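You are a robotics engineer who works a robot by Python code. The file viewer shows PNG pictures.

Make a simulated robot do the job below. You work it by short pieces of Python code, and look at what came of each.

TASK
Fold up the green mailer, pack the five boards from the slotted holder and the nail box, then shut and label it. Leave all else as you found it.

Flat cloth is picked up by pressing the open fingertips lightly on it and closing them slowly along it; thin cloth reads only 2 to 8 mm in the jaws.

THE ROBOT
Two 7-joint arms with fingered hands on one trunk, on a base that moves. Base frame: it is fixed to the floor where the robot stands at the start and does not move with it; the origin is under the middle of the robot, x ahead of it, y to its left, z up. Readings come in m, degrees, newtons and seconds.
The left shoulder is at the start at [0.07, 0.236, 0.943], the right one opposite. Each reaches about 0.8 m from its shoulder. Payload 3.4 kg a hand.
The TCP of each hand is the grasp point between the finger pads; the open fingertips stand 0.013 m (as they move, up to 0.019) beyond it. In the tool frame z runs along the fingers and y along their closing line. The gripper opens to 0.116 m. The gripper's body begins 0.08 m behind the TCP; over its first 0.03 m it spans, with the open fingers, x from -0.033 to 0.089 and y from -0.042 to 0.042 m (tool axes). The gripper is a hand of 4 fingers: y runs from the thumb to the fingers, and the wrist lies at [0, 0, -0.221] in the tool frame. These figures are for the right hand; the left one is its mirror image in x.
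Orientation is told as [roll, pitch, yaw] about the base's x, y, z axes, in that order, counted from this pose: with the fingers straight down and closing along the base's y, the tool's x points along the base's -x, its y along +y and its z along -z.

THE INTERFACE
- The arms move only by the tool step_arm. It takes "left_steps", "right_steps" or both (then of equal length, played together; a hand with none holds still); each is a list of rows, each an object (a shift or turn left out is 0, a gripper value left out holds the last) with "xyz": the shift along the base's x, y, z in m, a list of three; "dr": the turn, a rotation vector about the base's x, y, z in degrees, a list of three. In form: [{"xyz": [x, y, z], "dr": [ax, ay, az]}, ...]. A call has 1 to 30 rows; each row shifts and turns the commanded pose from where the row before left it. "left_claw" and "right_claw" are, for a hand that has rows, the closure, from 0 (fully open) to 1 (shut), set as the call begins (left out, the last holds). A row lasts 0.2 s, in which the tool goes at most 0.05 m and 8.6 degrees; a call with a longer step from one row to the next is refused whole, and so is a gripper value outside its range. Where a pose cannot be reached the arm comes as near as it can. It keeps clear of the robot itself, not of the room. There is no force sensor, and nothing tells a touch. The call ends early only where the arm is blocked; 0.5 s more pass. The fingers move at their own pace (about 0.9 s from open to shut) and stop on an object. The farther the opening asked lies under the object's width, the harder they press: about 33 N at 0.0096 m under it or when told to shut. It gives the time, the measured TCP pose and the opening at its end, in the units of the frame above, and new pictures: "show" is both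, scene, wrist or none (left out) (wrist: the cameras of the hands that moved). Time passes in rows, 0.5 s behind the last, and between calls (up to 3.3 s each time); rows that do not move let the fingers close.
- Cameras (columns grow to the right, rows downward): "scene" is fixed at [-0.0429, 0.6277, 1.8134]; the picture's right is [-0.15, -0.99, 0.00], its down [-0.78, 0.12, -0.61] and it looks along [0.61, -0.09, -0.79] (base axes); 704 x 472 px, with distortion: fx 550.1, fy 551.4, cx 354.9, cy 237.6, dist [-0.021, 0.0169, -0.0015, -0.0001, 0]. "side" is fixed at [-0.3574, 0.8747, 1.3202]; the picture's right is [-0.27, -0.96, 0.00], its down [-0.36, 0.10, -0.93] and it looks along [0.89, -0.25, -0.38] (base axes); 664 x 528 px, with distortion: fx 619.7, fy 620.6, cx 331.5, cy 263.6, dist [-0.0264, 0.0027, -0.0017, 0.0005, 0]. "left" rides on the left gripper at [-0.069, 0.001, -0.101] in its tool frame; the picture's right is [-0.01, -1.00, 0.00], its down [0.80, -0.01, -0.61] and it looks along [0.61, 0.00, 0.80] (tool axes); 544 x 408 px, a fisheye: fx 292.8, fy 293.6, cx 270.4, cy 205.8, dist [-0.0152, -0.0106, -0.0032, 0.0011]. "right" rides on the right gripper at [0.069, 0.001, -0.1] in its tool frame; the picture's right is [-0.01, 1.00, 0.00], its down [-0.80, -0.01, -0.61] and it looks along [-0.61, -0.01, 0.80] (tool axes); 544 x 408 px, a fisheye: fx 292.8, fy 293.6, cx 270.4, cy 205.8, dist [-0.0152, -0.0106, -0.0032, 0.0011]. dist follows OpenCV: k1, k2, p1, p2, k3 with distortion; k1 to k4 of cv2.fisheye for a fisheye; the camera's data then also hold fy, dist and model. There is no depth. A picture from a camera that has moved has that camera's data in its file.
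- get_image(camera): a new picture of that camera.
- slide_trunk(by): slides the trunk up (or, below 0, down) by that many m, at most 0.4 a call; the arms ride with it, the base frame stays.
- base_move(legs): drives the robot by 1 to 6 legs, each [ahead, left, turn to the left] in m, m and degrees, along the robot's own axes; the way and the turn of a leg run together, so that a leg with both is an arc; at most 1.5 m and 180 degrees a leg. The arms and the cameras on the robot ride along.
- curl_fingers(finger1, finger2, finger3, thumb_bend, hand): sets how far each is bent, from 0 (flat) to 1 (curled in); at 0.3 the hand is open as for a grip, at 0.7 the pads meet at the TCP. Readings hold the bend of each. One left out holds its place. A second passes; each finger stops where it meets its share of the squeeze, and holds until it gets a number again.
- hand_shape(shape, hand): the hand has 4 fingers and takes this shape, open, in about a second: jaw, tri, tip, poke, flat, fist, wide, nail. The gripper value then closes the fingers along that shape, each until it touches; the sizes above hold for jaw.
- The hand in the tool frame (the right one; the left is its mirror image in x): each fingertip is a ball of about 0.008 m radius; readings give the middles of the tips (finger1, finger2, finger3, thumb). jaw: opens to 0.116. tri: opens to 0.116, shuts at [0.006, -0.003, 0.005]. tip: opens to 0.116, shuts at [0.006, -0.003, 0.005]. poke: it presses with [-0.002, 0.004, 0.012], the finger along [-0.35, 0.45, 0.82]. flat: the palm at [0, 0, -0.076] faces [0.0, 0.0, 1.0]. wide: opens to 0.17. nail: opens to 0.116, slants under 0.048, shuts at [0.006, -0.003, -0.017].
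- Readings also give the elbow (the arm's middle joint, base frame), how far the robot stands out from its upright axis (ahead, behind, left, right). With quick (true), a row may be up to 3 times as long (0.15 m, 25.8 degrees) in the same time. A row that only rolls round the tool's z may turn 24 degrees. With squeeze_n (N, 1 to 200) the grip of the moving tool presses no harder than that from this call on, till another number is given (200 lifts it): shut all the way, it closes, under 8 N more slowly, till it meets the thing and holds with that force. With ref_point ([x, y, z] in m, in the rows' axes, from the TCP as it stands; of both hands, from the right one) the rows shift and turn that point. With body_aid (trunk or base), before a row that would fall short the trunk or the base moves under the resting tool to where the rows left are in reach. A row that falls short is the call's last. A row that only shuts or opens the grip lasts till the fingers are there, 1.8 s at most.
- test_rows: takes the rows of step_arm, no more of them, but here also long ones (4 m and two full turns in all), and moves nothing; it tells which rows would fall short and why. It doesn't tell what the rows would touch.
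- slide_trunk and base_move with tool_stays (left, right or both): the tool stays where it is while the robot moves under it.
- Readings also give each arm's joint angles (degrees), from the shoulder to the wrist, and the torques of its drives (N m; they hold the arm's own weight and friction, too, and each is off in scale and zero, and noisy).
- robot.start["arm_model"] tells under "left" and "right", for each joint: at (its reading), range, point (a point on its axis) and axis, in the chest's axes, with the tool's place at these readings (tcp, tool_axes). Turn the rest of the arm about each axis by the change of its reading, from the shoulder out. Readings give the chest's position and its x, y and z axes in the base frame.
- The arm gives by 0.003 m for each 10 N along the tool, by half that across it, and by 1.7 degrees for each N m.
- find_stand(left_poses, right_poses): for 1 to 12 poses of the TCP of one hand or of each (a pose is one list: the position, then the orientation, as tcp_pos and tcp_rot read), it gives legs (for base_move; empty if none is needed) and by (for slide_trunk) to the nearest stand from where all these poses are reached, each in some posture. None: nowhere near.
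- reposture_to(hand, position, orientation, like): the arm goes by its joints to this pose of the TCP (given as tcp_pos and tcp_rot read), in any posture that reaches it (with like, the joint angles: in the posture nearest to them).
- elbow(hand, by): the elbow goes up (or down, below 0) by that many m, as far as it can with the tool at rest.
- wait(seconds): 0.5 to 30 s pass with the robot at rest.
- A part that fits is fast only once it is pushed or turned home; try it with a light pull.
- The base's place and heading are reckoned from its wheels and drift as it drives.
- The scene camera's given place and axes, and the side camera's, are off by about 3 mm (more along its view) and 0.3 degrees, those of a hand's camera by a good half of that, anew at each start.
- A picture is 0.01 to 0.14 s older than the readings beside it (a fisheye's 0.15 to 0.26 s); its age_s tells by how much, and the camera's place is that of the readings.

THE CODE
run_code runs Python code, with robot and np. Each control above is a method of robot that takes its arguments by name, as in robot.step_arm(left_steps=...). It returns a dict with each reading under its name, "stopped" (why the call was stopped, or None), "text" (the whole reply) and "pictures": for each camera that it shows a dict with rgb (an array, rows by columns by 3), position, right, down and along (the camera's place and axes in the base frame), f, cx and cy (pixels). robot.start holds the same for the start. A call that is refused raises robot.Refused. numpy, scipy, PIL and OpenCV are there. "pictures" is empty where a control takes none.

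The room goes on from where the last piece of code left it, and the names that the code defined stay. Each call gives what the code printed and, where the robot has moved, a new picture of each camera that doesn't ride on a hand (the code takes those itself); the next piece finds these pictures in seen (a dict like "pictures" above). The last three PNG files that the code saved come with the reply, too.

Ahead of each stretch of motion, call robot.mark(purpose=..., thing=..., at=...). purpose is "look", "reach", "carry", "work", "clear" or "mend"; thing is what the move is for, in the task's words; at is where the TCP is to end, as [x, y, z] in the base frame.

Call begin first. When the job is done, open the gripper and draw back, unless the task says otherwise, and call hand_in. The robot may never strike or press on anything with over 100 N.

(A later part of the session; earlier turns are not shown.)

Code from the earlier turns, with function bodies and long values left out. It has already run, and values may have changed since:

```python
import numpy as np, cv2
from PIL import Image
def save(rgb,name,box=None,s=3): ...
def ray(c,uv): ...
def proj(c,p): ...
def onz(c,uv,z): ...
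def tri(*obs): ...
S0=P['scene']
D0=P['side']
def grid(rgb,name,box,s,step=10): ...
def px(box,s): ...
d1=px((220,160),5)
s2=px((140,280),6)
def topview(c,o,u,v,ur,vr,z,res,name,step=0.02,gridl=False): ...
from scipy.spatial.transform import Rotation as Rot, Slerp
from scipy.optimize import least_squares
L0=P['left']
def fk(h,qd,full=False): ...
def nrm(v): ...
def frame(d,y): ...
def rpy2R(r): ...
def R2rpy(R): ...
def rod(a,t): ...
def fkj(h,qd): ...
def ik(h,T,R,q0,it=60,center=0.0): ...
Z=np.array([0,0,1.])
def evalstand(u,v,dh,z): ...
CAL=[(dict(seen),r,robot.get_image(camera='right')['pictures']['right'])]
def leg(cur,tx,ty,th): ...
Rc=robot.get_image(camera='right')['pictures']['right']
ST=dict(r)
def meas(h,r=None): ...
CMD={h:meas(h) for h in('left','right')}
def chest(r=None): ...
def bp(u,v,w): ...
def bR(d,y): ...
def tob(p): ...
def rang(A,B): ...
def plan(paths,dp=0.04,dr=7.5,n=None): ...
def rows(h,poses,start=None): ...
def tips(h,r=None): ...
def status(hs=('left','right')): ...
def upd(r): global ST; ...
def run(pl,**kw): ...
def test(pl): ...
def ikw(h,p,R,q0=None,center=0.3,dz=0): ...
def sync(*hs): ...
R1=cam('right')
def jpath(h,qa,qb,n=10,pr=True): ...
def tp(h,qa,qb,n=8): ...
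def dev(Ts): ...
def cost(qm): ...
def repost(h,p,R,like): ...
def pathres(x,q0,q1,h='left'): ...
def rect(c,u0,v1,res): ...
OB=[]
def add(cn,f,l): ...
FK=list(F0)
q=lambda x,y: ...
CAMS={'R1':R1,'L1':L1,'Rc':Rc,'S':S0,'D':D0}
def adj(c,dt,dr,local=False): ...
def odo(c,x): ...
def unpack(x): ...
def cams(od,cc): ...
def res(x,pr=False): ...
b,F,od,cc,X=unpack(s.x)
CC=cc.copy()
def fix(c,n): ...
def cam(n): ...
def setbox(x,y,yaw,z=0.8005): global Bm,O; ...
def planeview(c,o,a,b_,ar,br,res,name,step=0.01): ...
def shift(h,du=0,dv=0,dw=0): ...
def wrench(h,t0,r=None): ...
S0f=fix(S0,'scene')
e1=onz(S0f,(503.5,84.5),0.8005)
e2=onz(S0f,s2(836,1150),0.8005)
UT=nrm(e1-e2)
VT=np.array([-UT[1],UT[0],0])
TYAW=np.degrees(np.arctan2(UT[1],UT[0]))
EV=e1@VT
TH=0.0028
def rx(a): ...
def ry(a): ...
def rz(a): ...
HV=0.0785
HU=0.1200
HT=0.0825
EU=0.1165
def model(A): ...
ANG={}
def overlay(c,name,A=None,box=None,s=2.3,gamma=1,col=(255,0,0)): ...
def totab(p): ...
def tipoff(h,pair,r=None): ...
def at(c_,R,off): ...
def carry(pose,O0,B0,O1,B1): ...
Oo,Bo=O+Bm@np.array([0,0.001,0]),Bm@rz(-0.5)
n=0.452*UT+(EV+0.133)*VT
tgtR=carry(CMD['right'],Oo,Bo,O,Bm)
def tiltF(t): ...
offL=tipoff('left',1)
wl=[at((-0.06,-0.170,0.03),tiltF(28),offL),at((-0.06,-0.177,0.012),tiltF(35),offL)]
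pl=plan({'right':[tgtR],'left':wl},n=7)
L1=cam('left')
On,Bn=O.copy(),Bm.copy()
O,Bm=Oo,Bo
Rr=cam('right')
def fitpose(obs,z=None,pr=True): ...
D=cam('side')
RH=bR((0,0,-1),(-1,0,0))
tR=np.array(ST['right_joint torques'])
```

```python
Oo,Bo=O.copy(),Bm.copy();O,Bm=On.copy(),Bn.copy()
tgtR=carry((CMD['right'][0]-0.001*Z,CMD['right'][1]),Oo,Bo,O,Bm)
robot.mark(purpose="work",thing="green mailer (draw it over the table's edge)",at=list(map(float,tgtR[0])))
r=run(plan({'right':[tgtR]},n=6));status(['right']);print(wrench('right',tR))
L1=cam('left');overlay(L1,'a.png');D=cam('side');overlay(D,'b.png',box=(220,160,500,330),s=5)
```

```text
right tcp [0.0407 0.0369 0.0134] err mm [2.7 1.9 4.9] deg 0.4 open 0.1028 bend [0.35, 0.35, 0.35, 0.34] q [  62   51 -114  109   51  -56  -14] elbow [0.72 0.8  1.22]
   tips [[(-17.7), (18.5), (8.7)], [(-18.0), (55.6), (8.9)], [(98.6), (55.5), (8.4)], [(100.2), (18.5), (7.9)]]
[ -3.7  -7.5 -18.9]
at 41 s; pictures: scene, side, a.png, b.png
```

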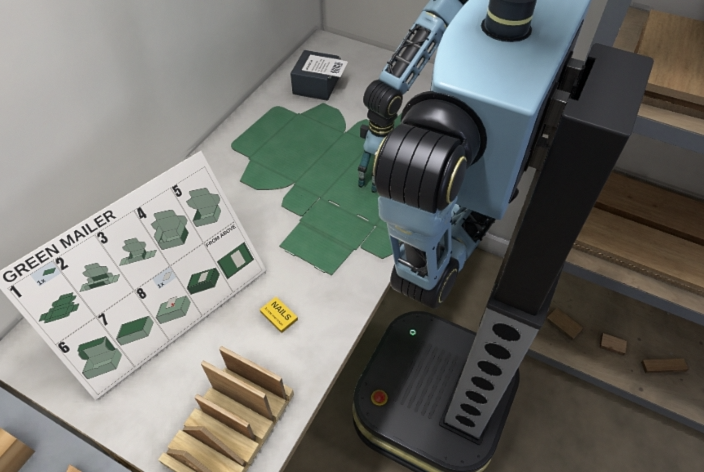

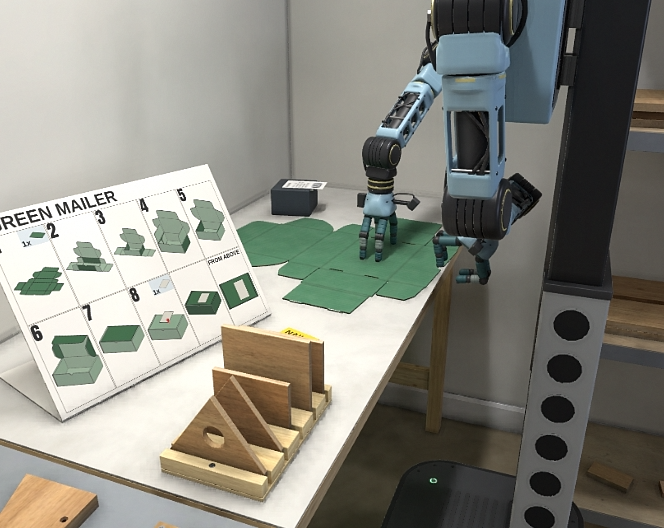

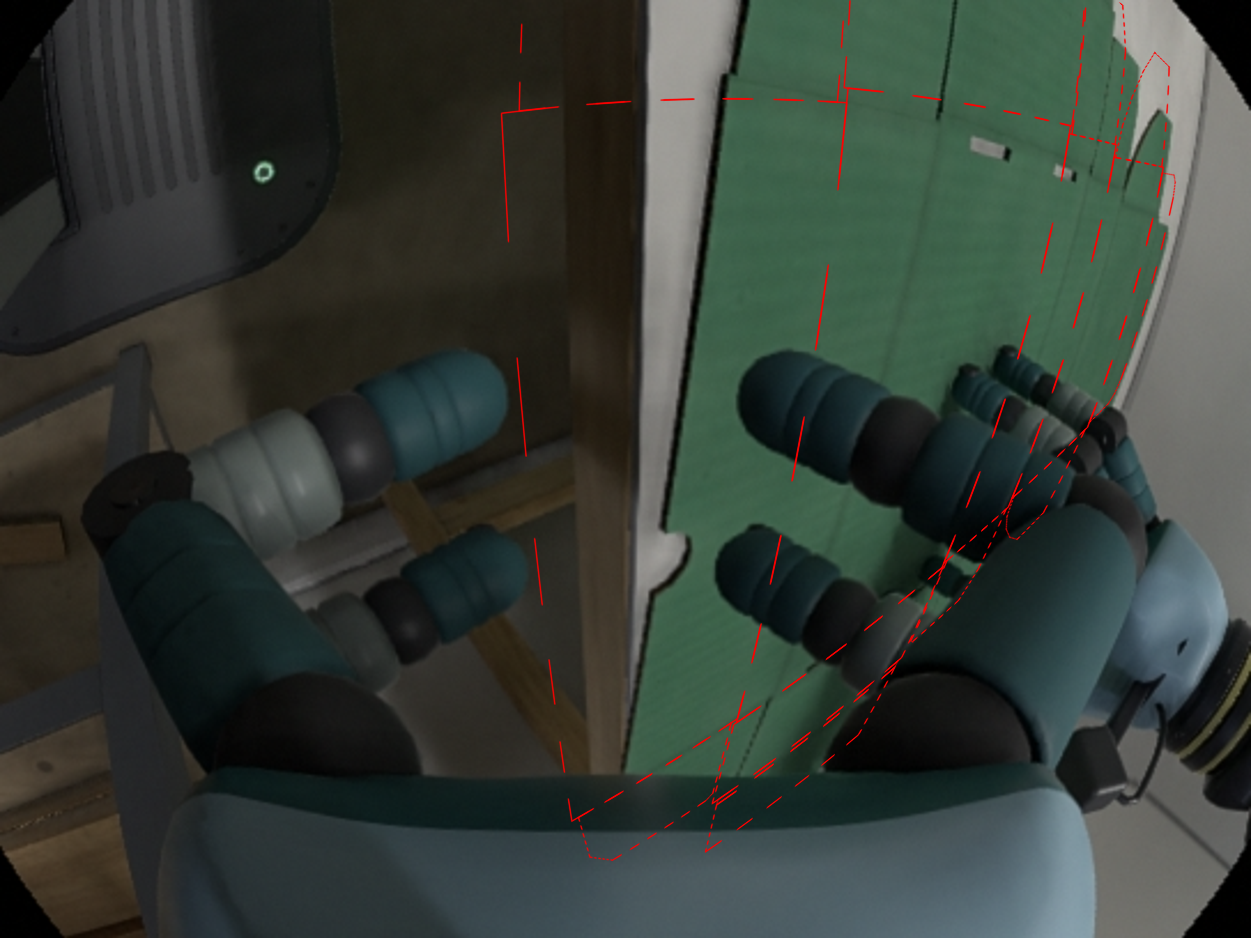

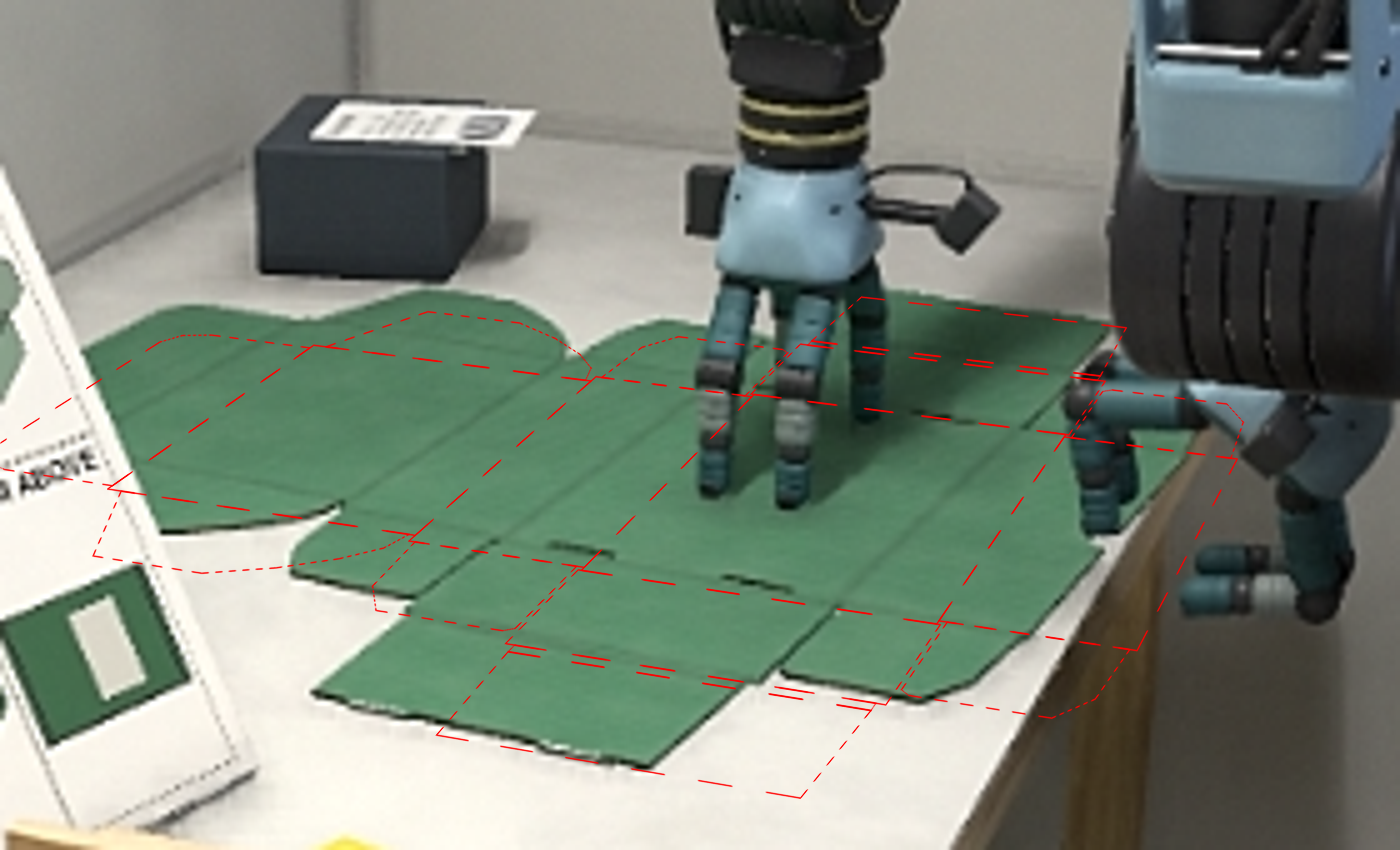

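```python
O,Bm=Oo.copy(),Bo.copy()
fitpose([(D,d1(314,691),(-.2905,.0725,TH)),(D,d1(652,765),(-.2905,-.0725,TH)),(D,d1(1109,322),(.2905,-.0725,TH)),(L1,q(725,75),(-EU,-.161,TH)),(L1,q(970,145),(-.114,-.058,TH)),(L1,q(1009,153),(-.114,-.0253,TH))])
RH=bR((0,0,-1),(-1,0,0));LH=bR((0,0,-1),(1,0,0))
robot.mark(purpose="reach",thing="green mailer side panels' far edges",at=list(map(float,bp(-0.247,0.111,0.012))))
upd(robot.hand_shape(shape='jaw',hand='left'))
Rm=Slerp([0,1],Rot.from_matrix([CMD['left'][1],LH]))
wl=[(CMD['left'][0]+Bm@np.array([-0.02,0.01,0.05]),Rm(0.2).as_matrix()),(bp(-0.17,-0.04,0.07),Rm(0.6).as_matrix()),(bp(-0.235,0.09,0.05),LH),(bp(-0.247,0.111,0.03),LH)]
wr=[shift('right',0,0,0.02),(bp(0.12,0.06,0.05),RH),(bp(0.22,0.105,0.045),RH),(bp(0.232,0.113,0.028),RH)]
pl=plan({'left':wl,'right':wr});test(pl)
r=run(pl,left_claw=0.6,right_claw=0.6);status()
L1=cam('left');overlay(L1,'a.png');Rr=cam('right');overlay(Rr,'b.png')
```

```text
moved [-0.7 -2.2  0. ] yaw -0.08 table u 0.4622 from edge 0.1649 rel yaw -5.33 res [ 0.7 -0.4  0.  -0.5  1.6  0.1 -0.4  0.9  1.2 -1.6  1.7  0.2]
every row is in reach
left fingertips at the last pose, as now bent (base frame): [[0.835, 0.605, 0.826], [0.86, 0.632, 0.827], [0.766, 0.721, 0.826], [0.74, 0.693, 0.827]]
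right fingertips at the last pose, as now bent (base frame): [[1.097, 0.359, 0.824], [1.124, 0.386, 0.824], [1.204, 0.311, 0.824], [1.179, 0.282, 0.824]]
left tcp [-0.2459  0.1113  0.0286] err mm [ 1.1  0.3 -1.4] deg 0.6 open 0.0465 bend [0.54, 0.54, 0.54, 0.54] q [ 18  -7 -24  73   1 -92 -71] elbow [0.1  0.74 1.08]
   tips [[(-214.8), (91.9), (24.5)], [(-215.6), (129.8), (23.9)], [(-276.5), (130.5), (24.1)], [(-276.3), (91.4), (24.5)]]
right tcp [0.233  0.1128 0.0268] err mm [ 1.  -0.2 -1.2] deg 0.3 open 0.0459 bend [0.54, 0.54, 0.54, 0.54] q [  66   66 -111   84   83  -47  -62] elbow [0.76 0.75 1.26]
   tips [[(201.7), (94.4), (21.7)], [(201.2), (132.2), (21.9)], [(263.8), (132.4), (21.7)], [(264.2), (94.0), (21.8)]]
at 45 s; pictures: scene, side, a.png, b.png
```

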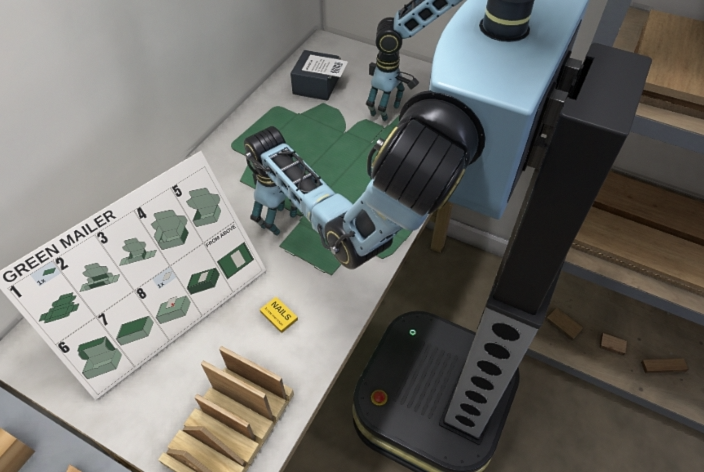

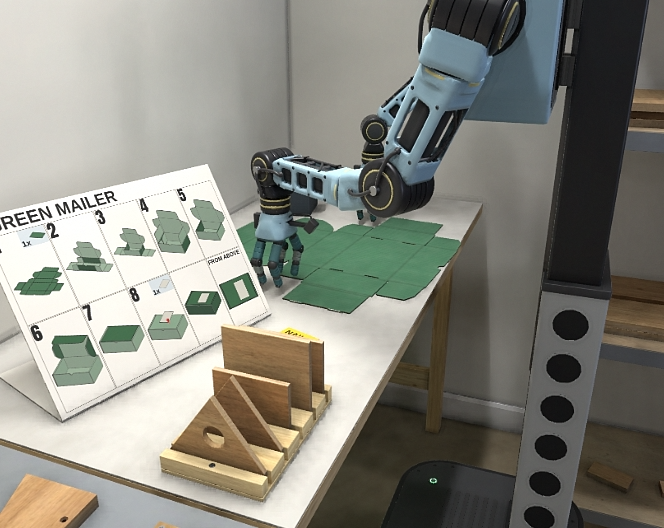

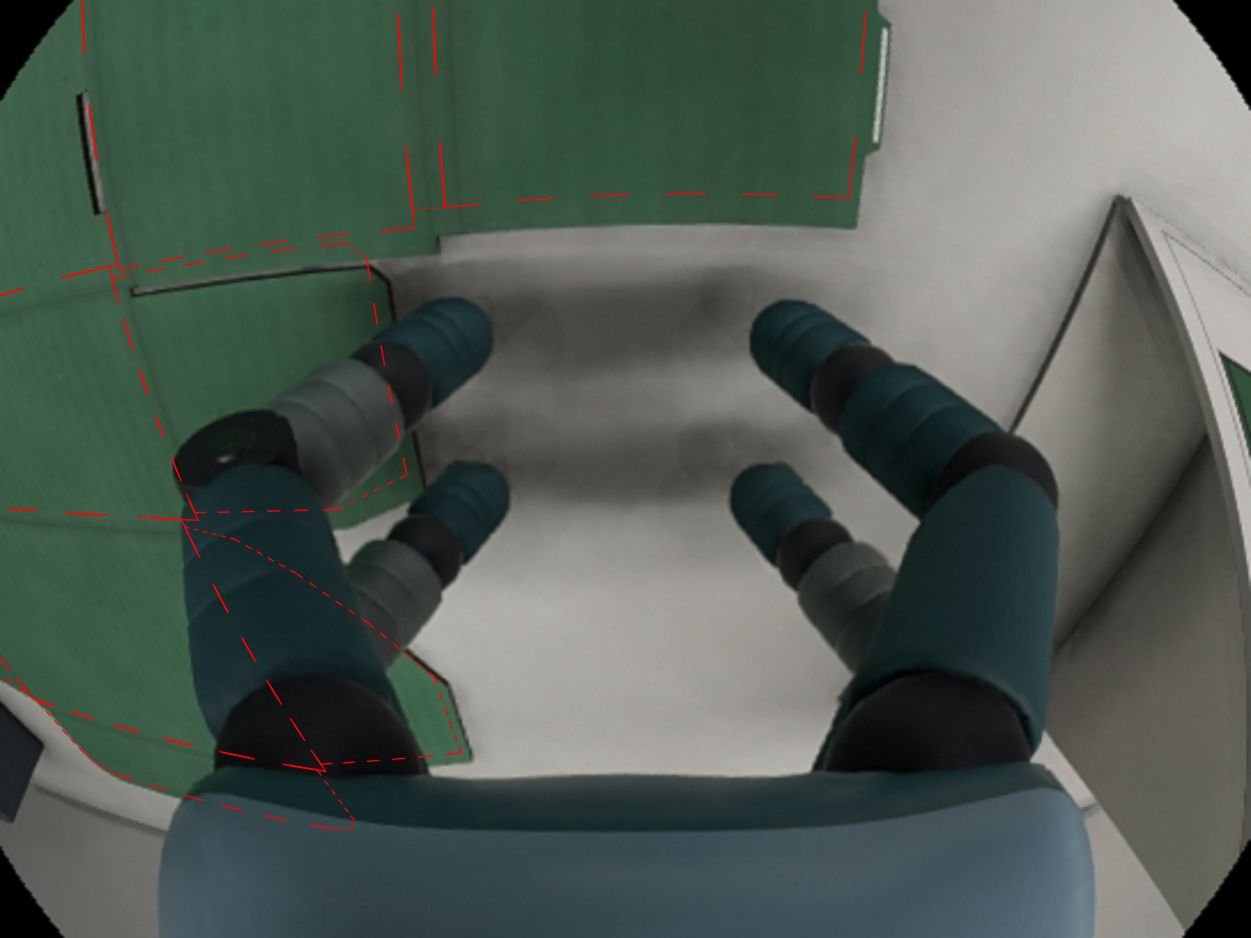

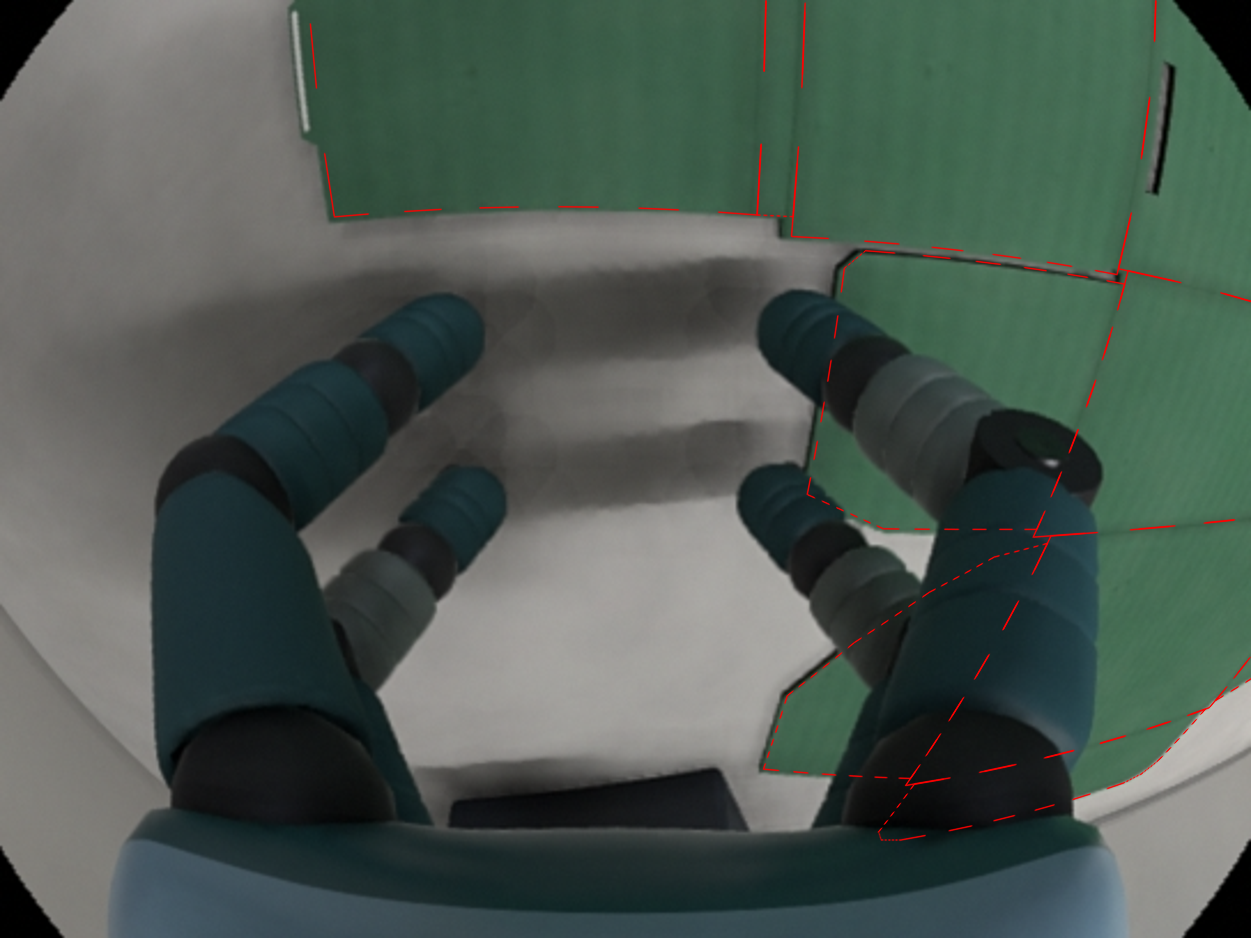

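```python
from scipy.ndimage import map_coordinates, gaussian_filter
def rawcam(n): return robot.get_image(camera=n)['pictures'][n]
def toolcam(c,p,R):
    return {**c,'position':R.T@(c['position']-p),'right':R.T@c['right'],'down':R.T@c['down'],'along':R.T@c['along']}
def nominal(h,y,z):
    s=1 if h=='right' else -1
    return np.array([[s*.019,y,z],[-s*.019,y,z],[-s*.019,-y,z],[s*.019,-y,z]])
views={'left':[],'right':[]}
for h in views:
    t=np.array(ST[h+'_fingertips']);views[h].append((toolcam(rawcam(h),*meas(h)),nominal(h,np.abs(t[:,1]).mean(),t[:,2].mean())))
views['left'].append((toolcam(CAL[3][3],*meas('left',CAL[3][1])),nominal('left',.0663,.005)))
views['left'].append((toolcam(L0,*meas('left',robot.start)),nominal('left',.0663,.005)))
views['right'].append((toolcam(Rc,*meas('right',CAL[1][1])),nominal('right',.066,.005)))
views['right'].append((toolcam(R1,*meas('right',CAL[2][1])),nominal('right',.0402,.005)))
def edges(c,T,rad):
    g=gaussian_filter(np.asarray(c['rgb']).astype(float),(0.6,0.6,0));out=[]
    for i,t in enumerate(T):
        d=t-c['position'];L=np.linalg.norm(d);d/=L
        ax=nrm(t-np.array([t[0],np.sign(t[1])*(0.025+0.47*abs(t[1])),-0.039]));a=nrm(ax-d*(ax@d));b_=np.cross(d,a)
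        for ph in np.radians(np.arange(-70,71,10)):
            e=a*np.cos(ph)+b_*np.sin(ph);rs=np.linspace(rad-0.003,rad+0.003,41);uv=proj(c,t+rs[:,None]*e)
            v=np.stack([map_coordinates(g[...,k],[uv[:,1],uv[:,0]],order=1) for k in range(3)],1);gr=np.linalg.norm(np.gradient(v,axis=0),axis=1);j=gr.argmax()
            if 2<j<38 and gr[j]>1.5: out.append((i,uv[j]))
    return out
HC={}
for h in views:
    x=np.r_[np.zeros(6),0.008]
    for it in range(3):
        E=[edges(adj(c_,x[:3],x[3:6],True),T,x[6]) for c_,T in views[h]]
        def f(x):
            r=[]
            for (c_,T),e in zip(views[h],E):
                cc_=adj(c_,x[:3],x[3:6],True);d=ray(cc_,[a[1] for a in e]);w=T[[a[0] for a in e]]-cc_['position']
                r.append((np.linalg.norm(np.cross(d,w),axis=1)-x[6])/0.0004)
            return np.r_[np.concatenate(r),x[:3]/0.001,x[3:6]/0.0015]
        s=least_squares(f,x,loss='soft_l1',x_scale=0.001);x=s.x
    print(h,x*1000,np.median(abs(f(x)))*0.4,[len(e) for e in E]);HC[h]=x[:6]
print(CC[:2]*1000)
```

```text
left [ 2.2776 -0.3581 -4.7726 -5.2232 -7.9904 -0.5909  7.5235] 0.40528317058204 [60, 53, 58]
right [ 1.2694 -0.6357  1.9136 -2.8443 -4.1371 -0.1975  7.8994] 0.48405707234747375 [58, 60, 60]
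[[ 0.3219 -1.8721  2.1114  1.4262 -0.916   2.3263]
 [ 1.1631  1.5588 -2.3171 -2.1199 -1.4716  1.2422]]
at 45 s; pictures: none, as the robot has not moved
```

```python
def fitfull(c_,l,free_z=True):
    def f(x):
        B=rz(x[3]);return np.concatenate([proj(c_,x[:3]+B@np.array(p))-np.array(uv) for uv,p in l])
    s=least_squares(f,np.r_[O,np.degrees(np.arctan2(Bm[1,0],Bm[0,0]))],x_scale=[.001,.001,.001,.3]);return (tob(s.x[:3])*1000).round(1),round(s.x[3]-TYAW,2),np.sqrt(np.mean(f(s.x)**2)).round(2)
Lraw=rawcam('left');Rraw=rawcam('right')
lL=[(q(857,229),(-.2905,.0725,TH)),(q(440,252),(-.2036,.08,TH)),(q(84,94),(-.114,.0253,TH)),(q(99,214),(-.114,.058,TH)),(q(471,760),(-.182,.282,TH)),(q(447,682),(-.182,.229,TH))]
lR=[(q(330,222),(.2905,.0725,TH)),(q(780,237),(.2036,.08,TH)),(q(1169,64),(.114,.0253,TH)),(q(1153,194),(.114,.058,TH)),(q(762,770),(.182,.282,TH)),(q(785,695),(.182,.229,TH))]
for nm,cor in(('none',{'left':np.zeros(6),'right':np.zeros(6)}),('bundle',{'left':CC[1],'right':CC[0]}),('tips',HC)):
    print(nm)
    for h,c_,l in(('left',Lraw,lL),('right',Rraw,lR)): print('  now',h,fitfull(adj(c_,cor[h][:3],cor[h][3:],True),l))
    for cn,h in(('L1','left'),('R1','right'),('Rc','right')):
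        l=[(uv,(su*F[FK.index(k)][0],sv*F[FK.index(k)][1],TH)) for a,k,su,sv,uv in OB if a==cn]
        print('  old',cn,fitfull(adj(CAMS[cn],cor[h][:3],cor[h][3:],True),l))
```

```text
none
  now left (array([-2. ,  7. , -5.6]), np.float64(-5.21), np.float64(0.79))
  now right (array([ 1.6, -0.2,  1.9]), np.float64(-5.07), np.float64(0.47))
  old L1 (array([-1.1,  2.6, -3.3]), np.float64(-4.61), np.float64(0.24))
  old R1 (array([-0.3,  2.5,  2.9]), np.float64(-4.58), np.float64(0.23))
  old Rc (array([-0.1,  3.7,  3. ]), np.float64(-4.68), np.float64(0.2))
bundle
  now left (array([-3.2,  6.6, -2.6]), np.float64(-5.33), np.float64(0.76))
  now right (array([ 1. ,  0.1, -1. ]), np.float64(-5.22), np.float64(0.52))
  old L1 (array([-0.7,  2.1, -0.1]), np.float64(-4.74), np.float64(0.23))
  old R1 (array([-0.7,  2.1,  0. ]), np.float64(-4.73), np.float64(0.23))
  old Rc (array([-0.7,  2.2, -0.2]), np.float64(-4.81), np.float64(0.2))
tips
  now left (array([-3.4,  3.5, -1.1]), np.float64(-5.42), np.float64(0.83))
  now right (array([0.8, 1.3, 0. ]), np.float64(-5.15), np.float64(0.41))
  old L1 (array([-2.9,  1. ,  0.5]), np.float64(-4.89), np.float64(0.32))
  old R1 (array([-0.4,  4. ,  1.1]), np.float64(-4.67), np.float64(0.37))
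  old Rc (array([0.2, 5.3, 2.5]), np.float64(-4.8), np.float64(0.22))
at 45 s; pictures: none, as the robot has not moved
```

```python
CC[0]=HC['right'];CC[1]=HC['left']
robot.mark(purpose="reach",thing="green mailer side panels' far edges",at=list(map(float,bp(-0.25,0.108,0.012))))
r=run({'left':[(bp(-0.25,0.112,0.018),LH),(bp(-0.25,0.111,0.0128),LH),(bp(-0.25,0.107,0.0128),LH)],'right':[(bp(0.232,0.113,0.018),RH),(bp(0.232,0.112,0.0128),RH),(bp(0.230,0.108,0.0128),RH)]});status()
cl=(bp(-0.25,0.1035,0.0128),LH);cr=(bp(0.2275,0.1055,0.0128),RH)
Oo,Bo=O.copy(),Bm.copy()
n=0.42*UT+(EV+0.040)*VT;setbox(n[0],n[1],TYAW)
tl=carry(cl,Oo,Bo,O,Bm);tr=carry(cr,Oo,Bo,O,Bm)
pl=plan({'left':[cl,tl],'right':[cr,tr]},n=10);test(pl)
robot.mark(purpose="work",thing="green mailer (draw it over the table's edge)",at=list(map(float,tl[0])))
r=run(pl);status()
L1=cam('left');overlay(L1,'a.png');Rr=cam('right');overlay(Rr,'b.png');D=cam('side');overlay(D,'c.png',box=(240,180,520,350),s=5)
```

```text
left tcp [-0.2507  0.1073  0.0119] err mm [-0.7  0.3 -0.9] deg 0.1 open 0.0465 bend [0.54, 0.54, 0.54, 0.54] q [ 17  -6 -24  71   1 -89 -71] elbow [0.1  0.73 1.07]
   tips [[(-219.7), (87.7), (7.6)], [(-220.0), (127.5), (7.9)], [(-281.3), (126.6), (7.6)], [(-281.2), (87.4), (7.7)]]
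right tcp [0.2308 0.1065 0.0126] err mm [ 0.8 -1.5 -0.2] deg 0.3 open 0.0461 bend [0.54, 0.54, 0.54, 0.54] q [  64   65 -111   83   82  -45  -60] elbow [0.76 0.76 1.25]
   tips [[(199.6), (88.1), (7.3)], [(199.2), (125.9), (7.7)], [(261.8), (126.0), (7.7)], [(262.1), (87.6), (7.6)]]
every row is in reach
left fingertips at the last pose, as now bent (base frame): [[0.673, 0.541, 0.81], [0.697, 0.571, 0.81], [0.648, 0.609, 0.809], [0.625, 0.579, 0.809]]
right fingertips at the last pose, as now bent (base frame): [[1.003, 0.286, 0.809], [1.026, 0.316, 0.809], [1.075, 0.278, 0.809], [1.052, 0.248, 0.809]]
left tcp [-0.2509  0.1044  0.0129] err mm [-0.9  0.9  0.1] deg 0.3 open 0.0465 bend [0.54, 0.54, 0.54, 0.54] q [-16   5 -24 108  -2 -92 -66] elbow [0.04 0.58 1.05]
   tips [[(-219.8), (84.9), (8.5)], [(-220.1), (124.7), (9.0)], [(-281.4), (123.7), (8.7)], [(-281.3), (84.5), (8.6)]]
right tcp [0.2288 0.1029 0.0137] err mm [ 1.3 -2.6  0.9] deg 0.4 open 0.0465 bend [0.54, 0.54, 0.54, 0.54] q [  62   75 -118  109   57  -43  -40] elbow [0.78 0.71 1.27]
   tips [[(197.6), (84.5), (8.5)], [(197.0), (122.3), (8.9)], [(260.1), (122.1), (8.3)], [(260.1), (84.2), (8.6)]]
at 48 s; pictures: scene, side, a.png, b.png, c.png
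```

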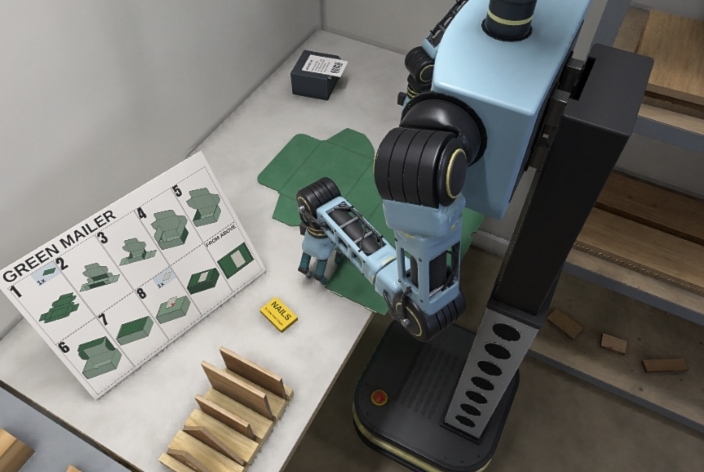

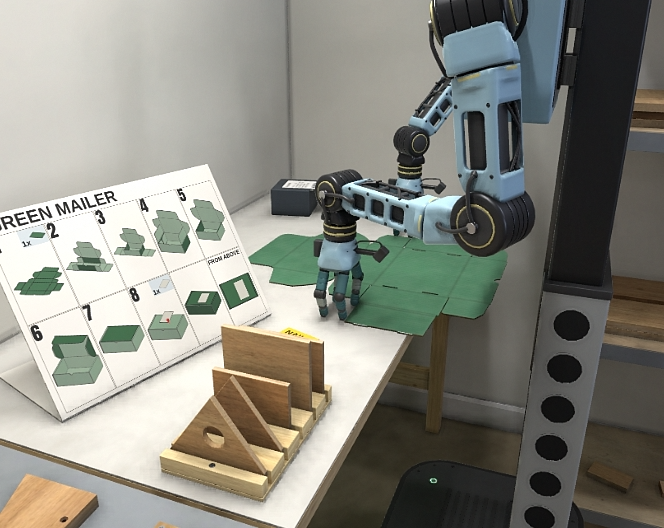

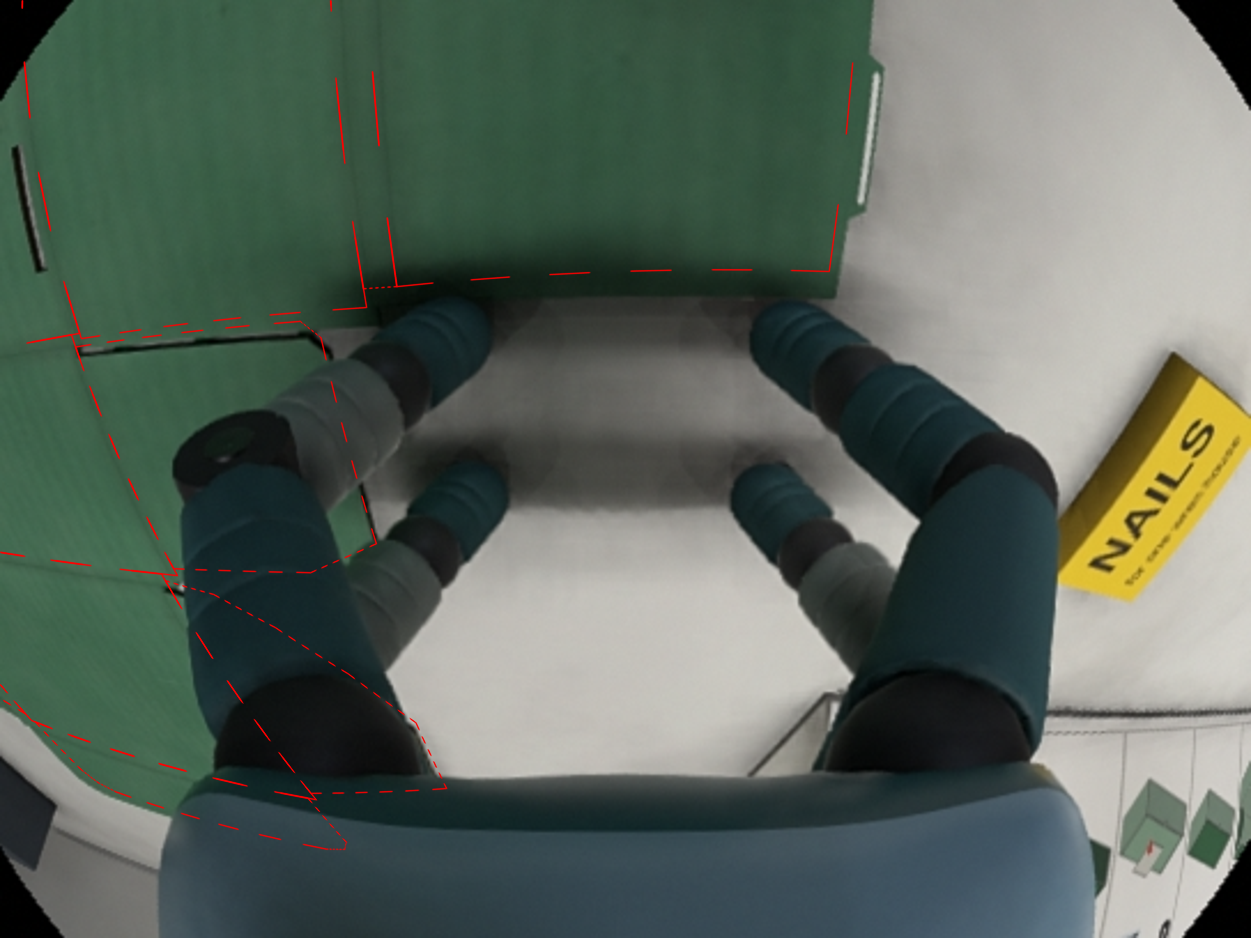

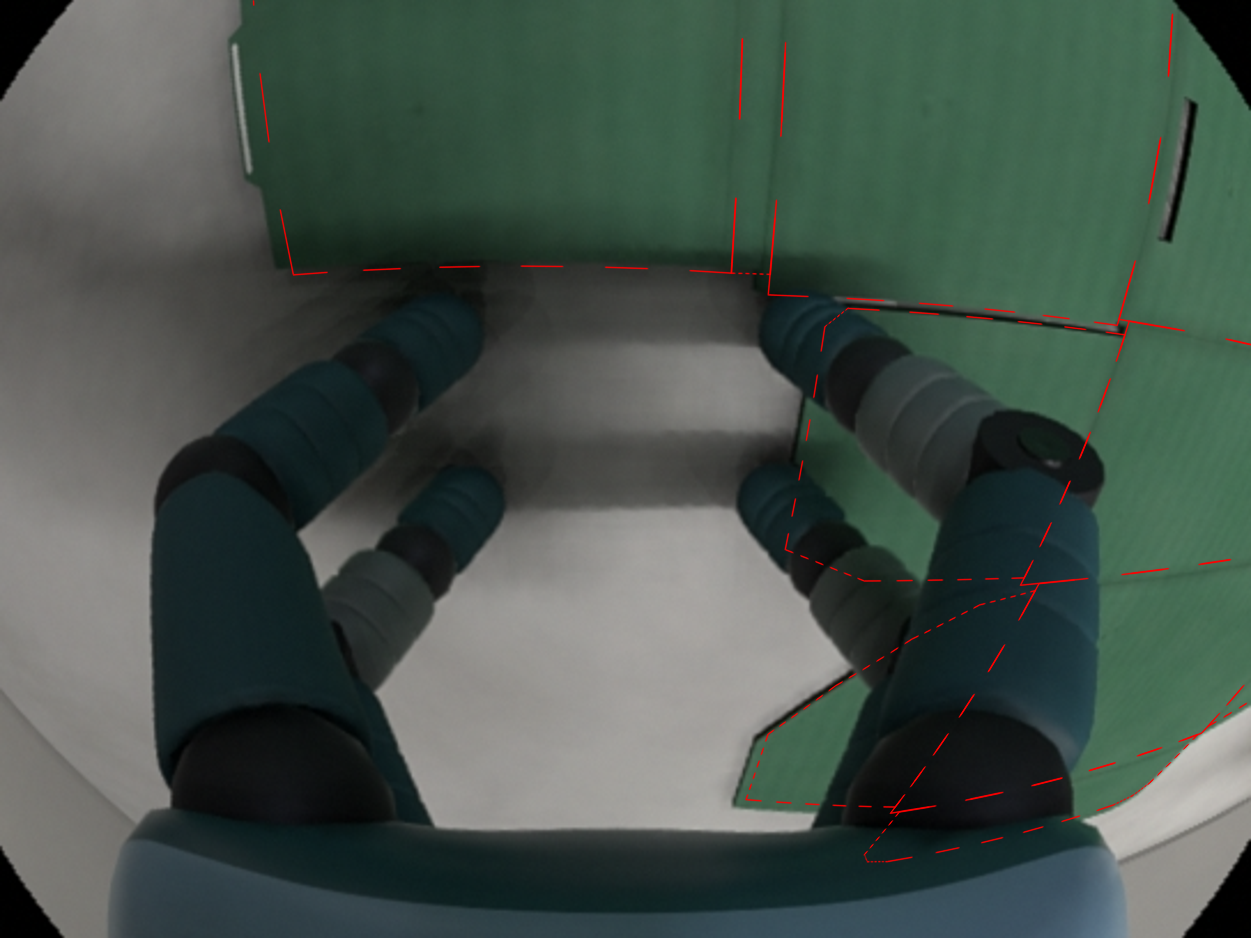

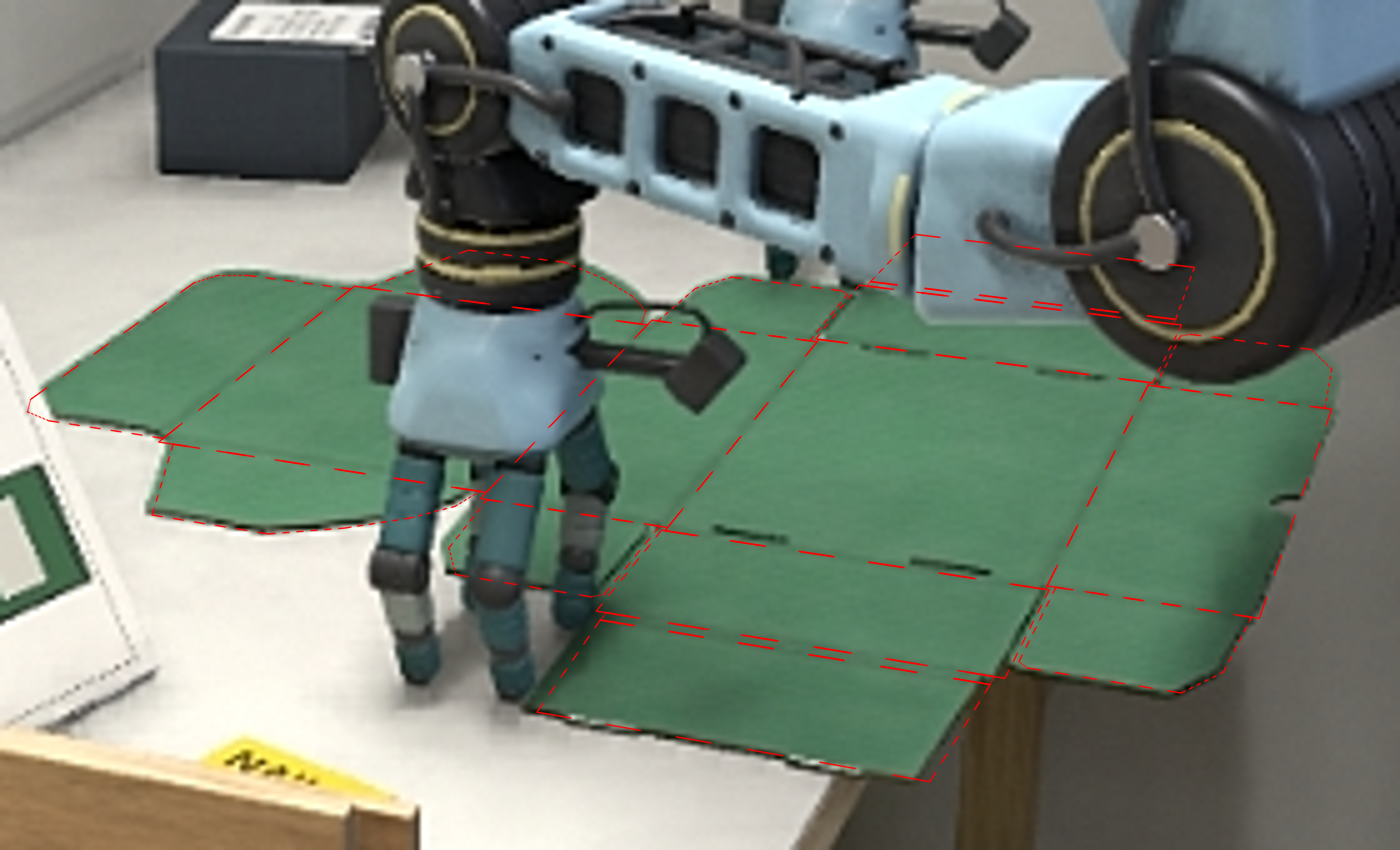

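```python
fitpose([(L1,q(836,298),(-.2905,.0725,TH)),(L1,q(17,147),(-.114,.0253,TH)),(L1,q(41,272),(-.114,.058,TH)),(Rr,q(275,268),(.2905,.0725,TH)),(Rr,q(1191,99),(.114,.0253,TH)),(Rr,q(1165,241),(.114,.058,TH)),(Rr,q(734,806),(.182,.282,TH))])
edge=EV-O@VT;print('edge v',edge)
RV=bR((0,0,-1),(0,-1,0))
def forkL(el,yaw,roll):
    """left hand pointing right; el: wrist raised, yaw: wrist toward the robot, roll about the pointing axis"""
    d=np.array([np.cos(np.radians(el))*np.cos(np.radians(yaw)),np.cos(np.radians(el))*np.sin(np.radians(yaw)),-np.sin(np.radians(el))])
    return Bm@Rot.from_rotvec(d*np.radians(roll)).as_matrix()@frame(d,(0,0,1))
offB=np.array([0,-0.031,0.005])
RL=forkL(25,10,8);pre=at((-0.205,0.178,0.035),RL,offB)
Rm=Slerp([0,1],Rot.from_matrix([CMD['right'][1],RV]))
wl=[shift('left',0,0.004,0.025),(bp(-0.225,0.15,0.07),Slerp([0,1],Rot.from_matrix([CMD['left'][1],RL]))(0.6).as_matrix()),pre]
wr=[shift('right',0,0.004,0.025),(bp(0.12,0.05,0.06),Rm(0.5).as_matrix()),(bp(0.02,-0.018,0.04),RV),(bp(0.018,-0.018,0.025),RV)]
pl=plan({'left':wl,'right':wr});test(pl)
print(ikw('right',*wr[-1],center=0),ikw('left',*pre,center=0))
robot.mark(purpose="reach",thing="green mailer floor and back wall",at=list(map(float,pre[0])))
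r=run(pl,right_claw=0.29);status()
L1=cam('left');overlay(L1,'a.png');Rr=cam('right');overlay(Rr,'b.png')
```

```text
moved [-0.6  1.   0. ] yaw -0.7 table u 0.4194 from edge 0.041 rel yaw -0.7 res [-4.4 -0.8 -0.4  0.8  0.4  0.4  4.9 -1.3 -0.8  0.4 -1.  -0.7  2.3 -2. ]
edge v -0.041014970865511424
every row is in reach
left fingertips at the last pose, as now bent (base frame): [[0.753, 0.573, 0.889], [0.773, 0.605, 0.894], [0.754, 0.625, 0.839], [0.734, 0.593, 0.834]]
right fingertips at the last pose, as now bent (base frame): [[0.793, 0.278, 0.821], [0.763, 0.301, 0.821], [0.803, 0.35, 0.821], [0.832, 0.326, 0.821]]
(array([  57.5356,   42.9161, -127.5549,  127.2824,   29.2854,  -66.4273,  -71.7012]), np.float64(4.65268344186067e-05), array([0.697 , 0.8061, 1.1913]), array([0.4372, 0.7384, 1.0469])) (array([  -9.8994,    3.7554,    1.0484,   87.8551,   70.6983,  -78.1158, -105.6988]), np.float64(1.208193058436167e-06), array([0.0377, 0.6109, 1.0495]), array([0.0276, 0.9019, 0.959 ]))
left tcp [-0.1965  0.1763  0.0638] err mm [-0.6  1.1 -1.1] deg 0.2 open 0.0467 bend [0.54, 0.54, 0.54, 0.54] q [ -10   -2    6   88   66  -83 -108] elbow [0.06 0.61 1.05]
   tips [[(-177.0), (155.7), (87.4)], [(-180.8), (194.0), (91.8)], [(-208.1), (198.0), (37.0)], [(-203.7), (159.4), (32.1)]]
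right tcp [ 0.0191 -0.0202  0.0255] err mm [ 1.1 -2.2  0.5] deg 0.3 open 0.0834 bend [0.42, 0.42, 0.42, 0.42] q [  56   44 -127  128   28  -67  -72] elbow [0.7  0.8  1.19]
   tips [[(38.0), (-69.7), (20.0)], [(0.6), (-69.1), (20.1)], [(0.3), (28.8), (20.0)], [(37.3), (29.4), (20.9)]]
at 52 s; pictures: scene, side, a.png, b.png
```

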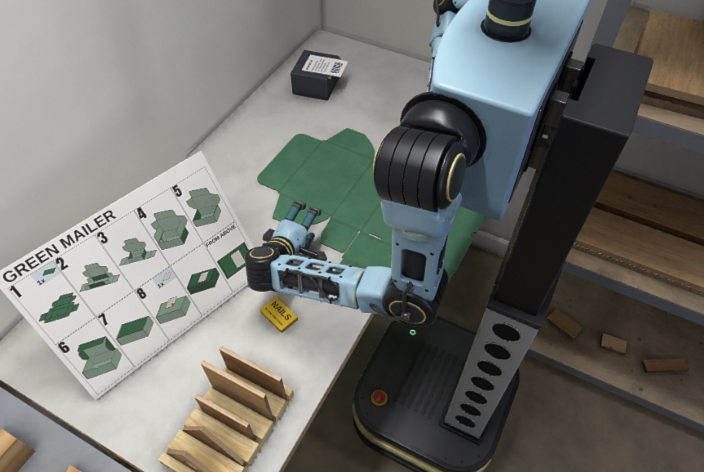

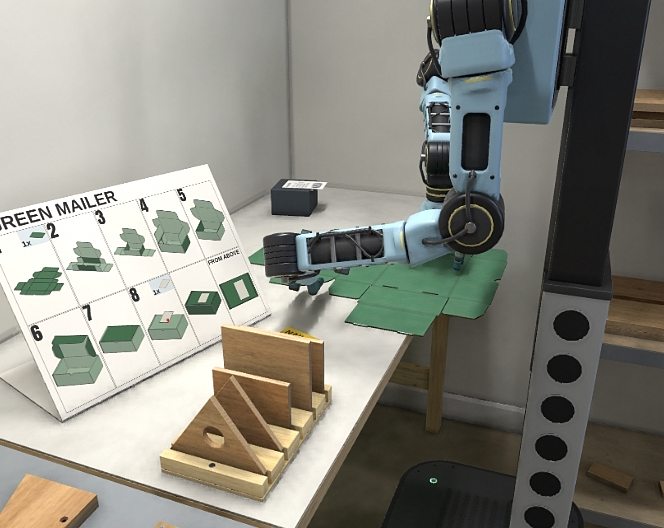

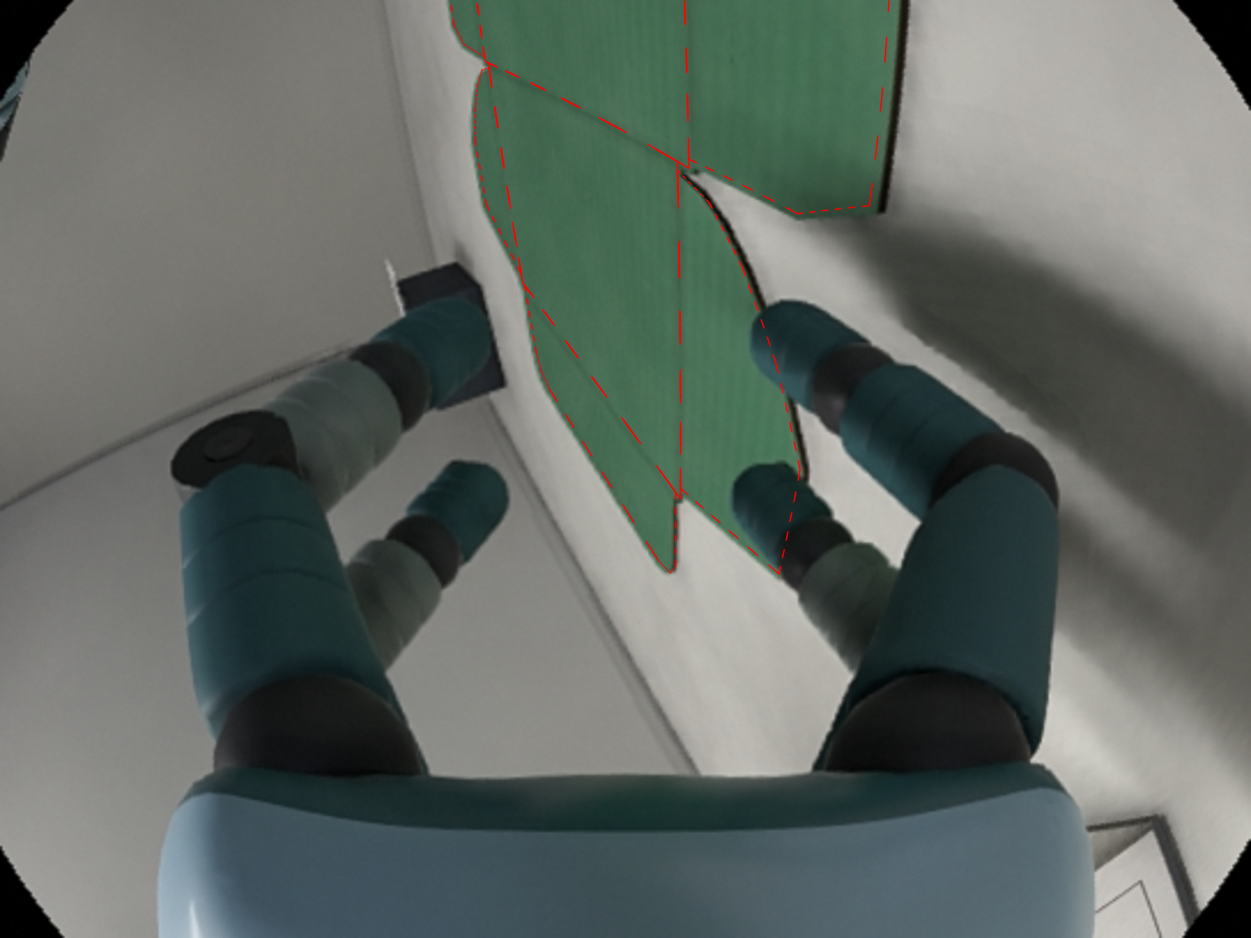

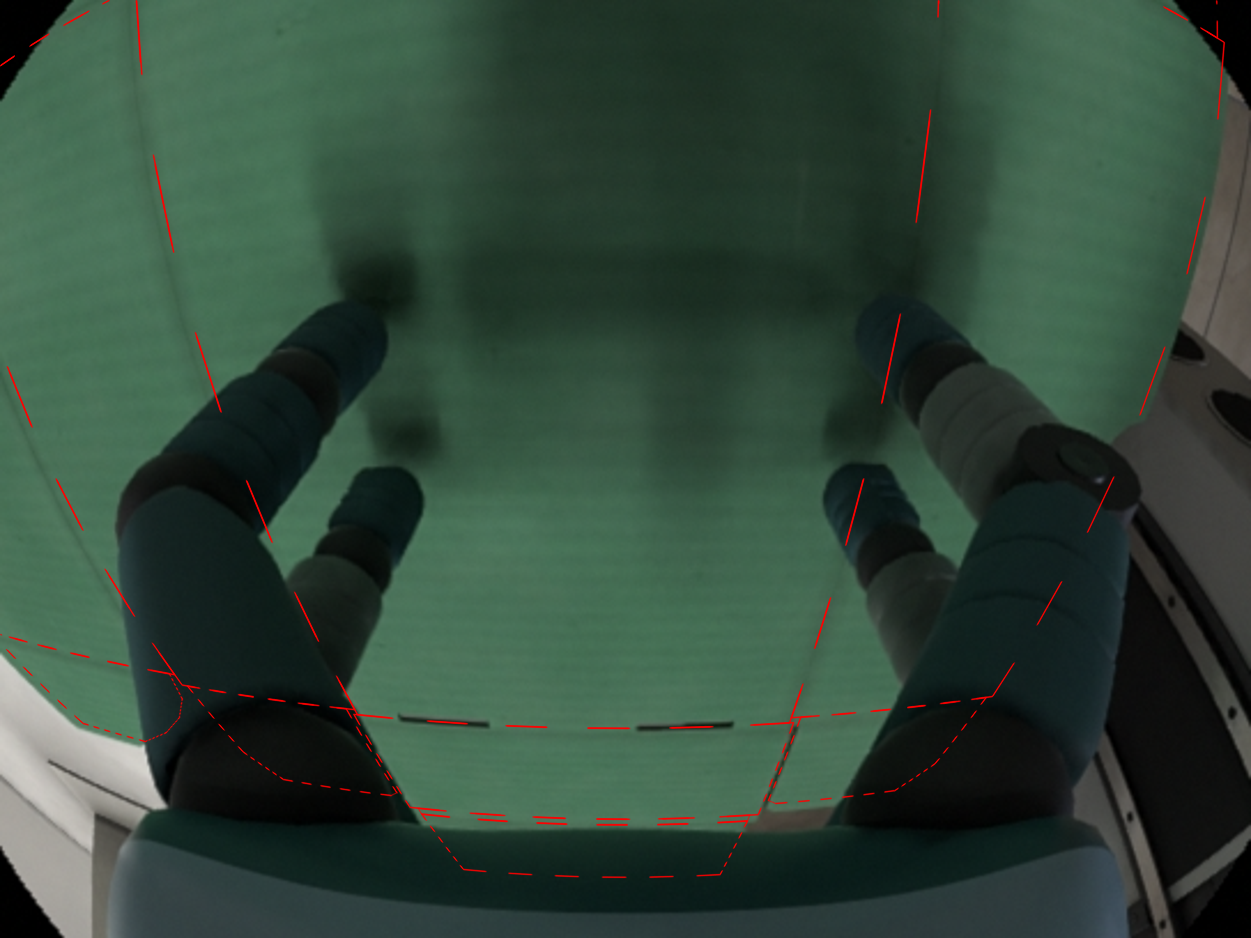

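```python
def about(pose,pt,axis,deg):
    R=Rot.from_rotvec(nrm(axis)*np.radians(deg)).as_matrix();return (pt+R@(pose[0]-pt),R@pose[1])
tR=np.array(ST['right_joint torques'])
RP=shift('right',0,0.0005,-0.0128);EP=bp(0.0,edge,-0.001)
robot.mark(purpose="work",thing="green mailer (tip its back up)",at=list(map(float,about(RP,EP,UT,16)[0])))
r=run({'right':[shift('right',0,0,-0.007),RP]+[about(RP,EP,UT,a) for a in(2,6,10,14,16)]});status(['right']);print(wrench('right',tR))
ANG={'pitch':16,'edge':edge}
L1=cam('left');overlay(L1,'a.png');D=cam('side');overlay(D,'c.png',box=(240,180,520,350),s=5)
```

```text
right tcp [ 0.0191 -0.0244  0.0204] err mm [ 1.  -2.3  2.3] deg 0.6 open 0.0808 bend [0.41, 0.42, 0.42, 0.42] q [  44   44 -127  128    0  -77  -63] elbow [0.7  0.77 1.16]
   tips [[(37.9), (-71.7), (2.8)], [(-0.2), (-70.5), (3.7)], [(-0.4), (24.1), (30.5)], [(37.5), (24.6), (29.1)]]
[ 0.9 -1.6 -2.7]
at 53 s; pictures: scene, side, a.png, c.png
```

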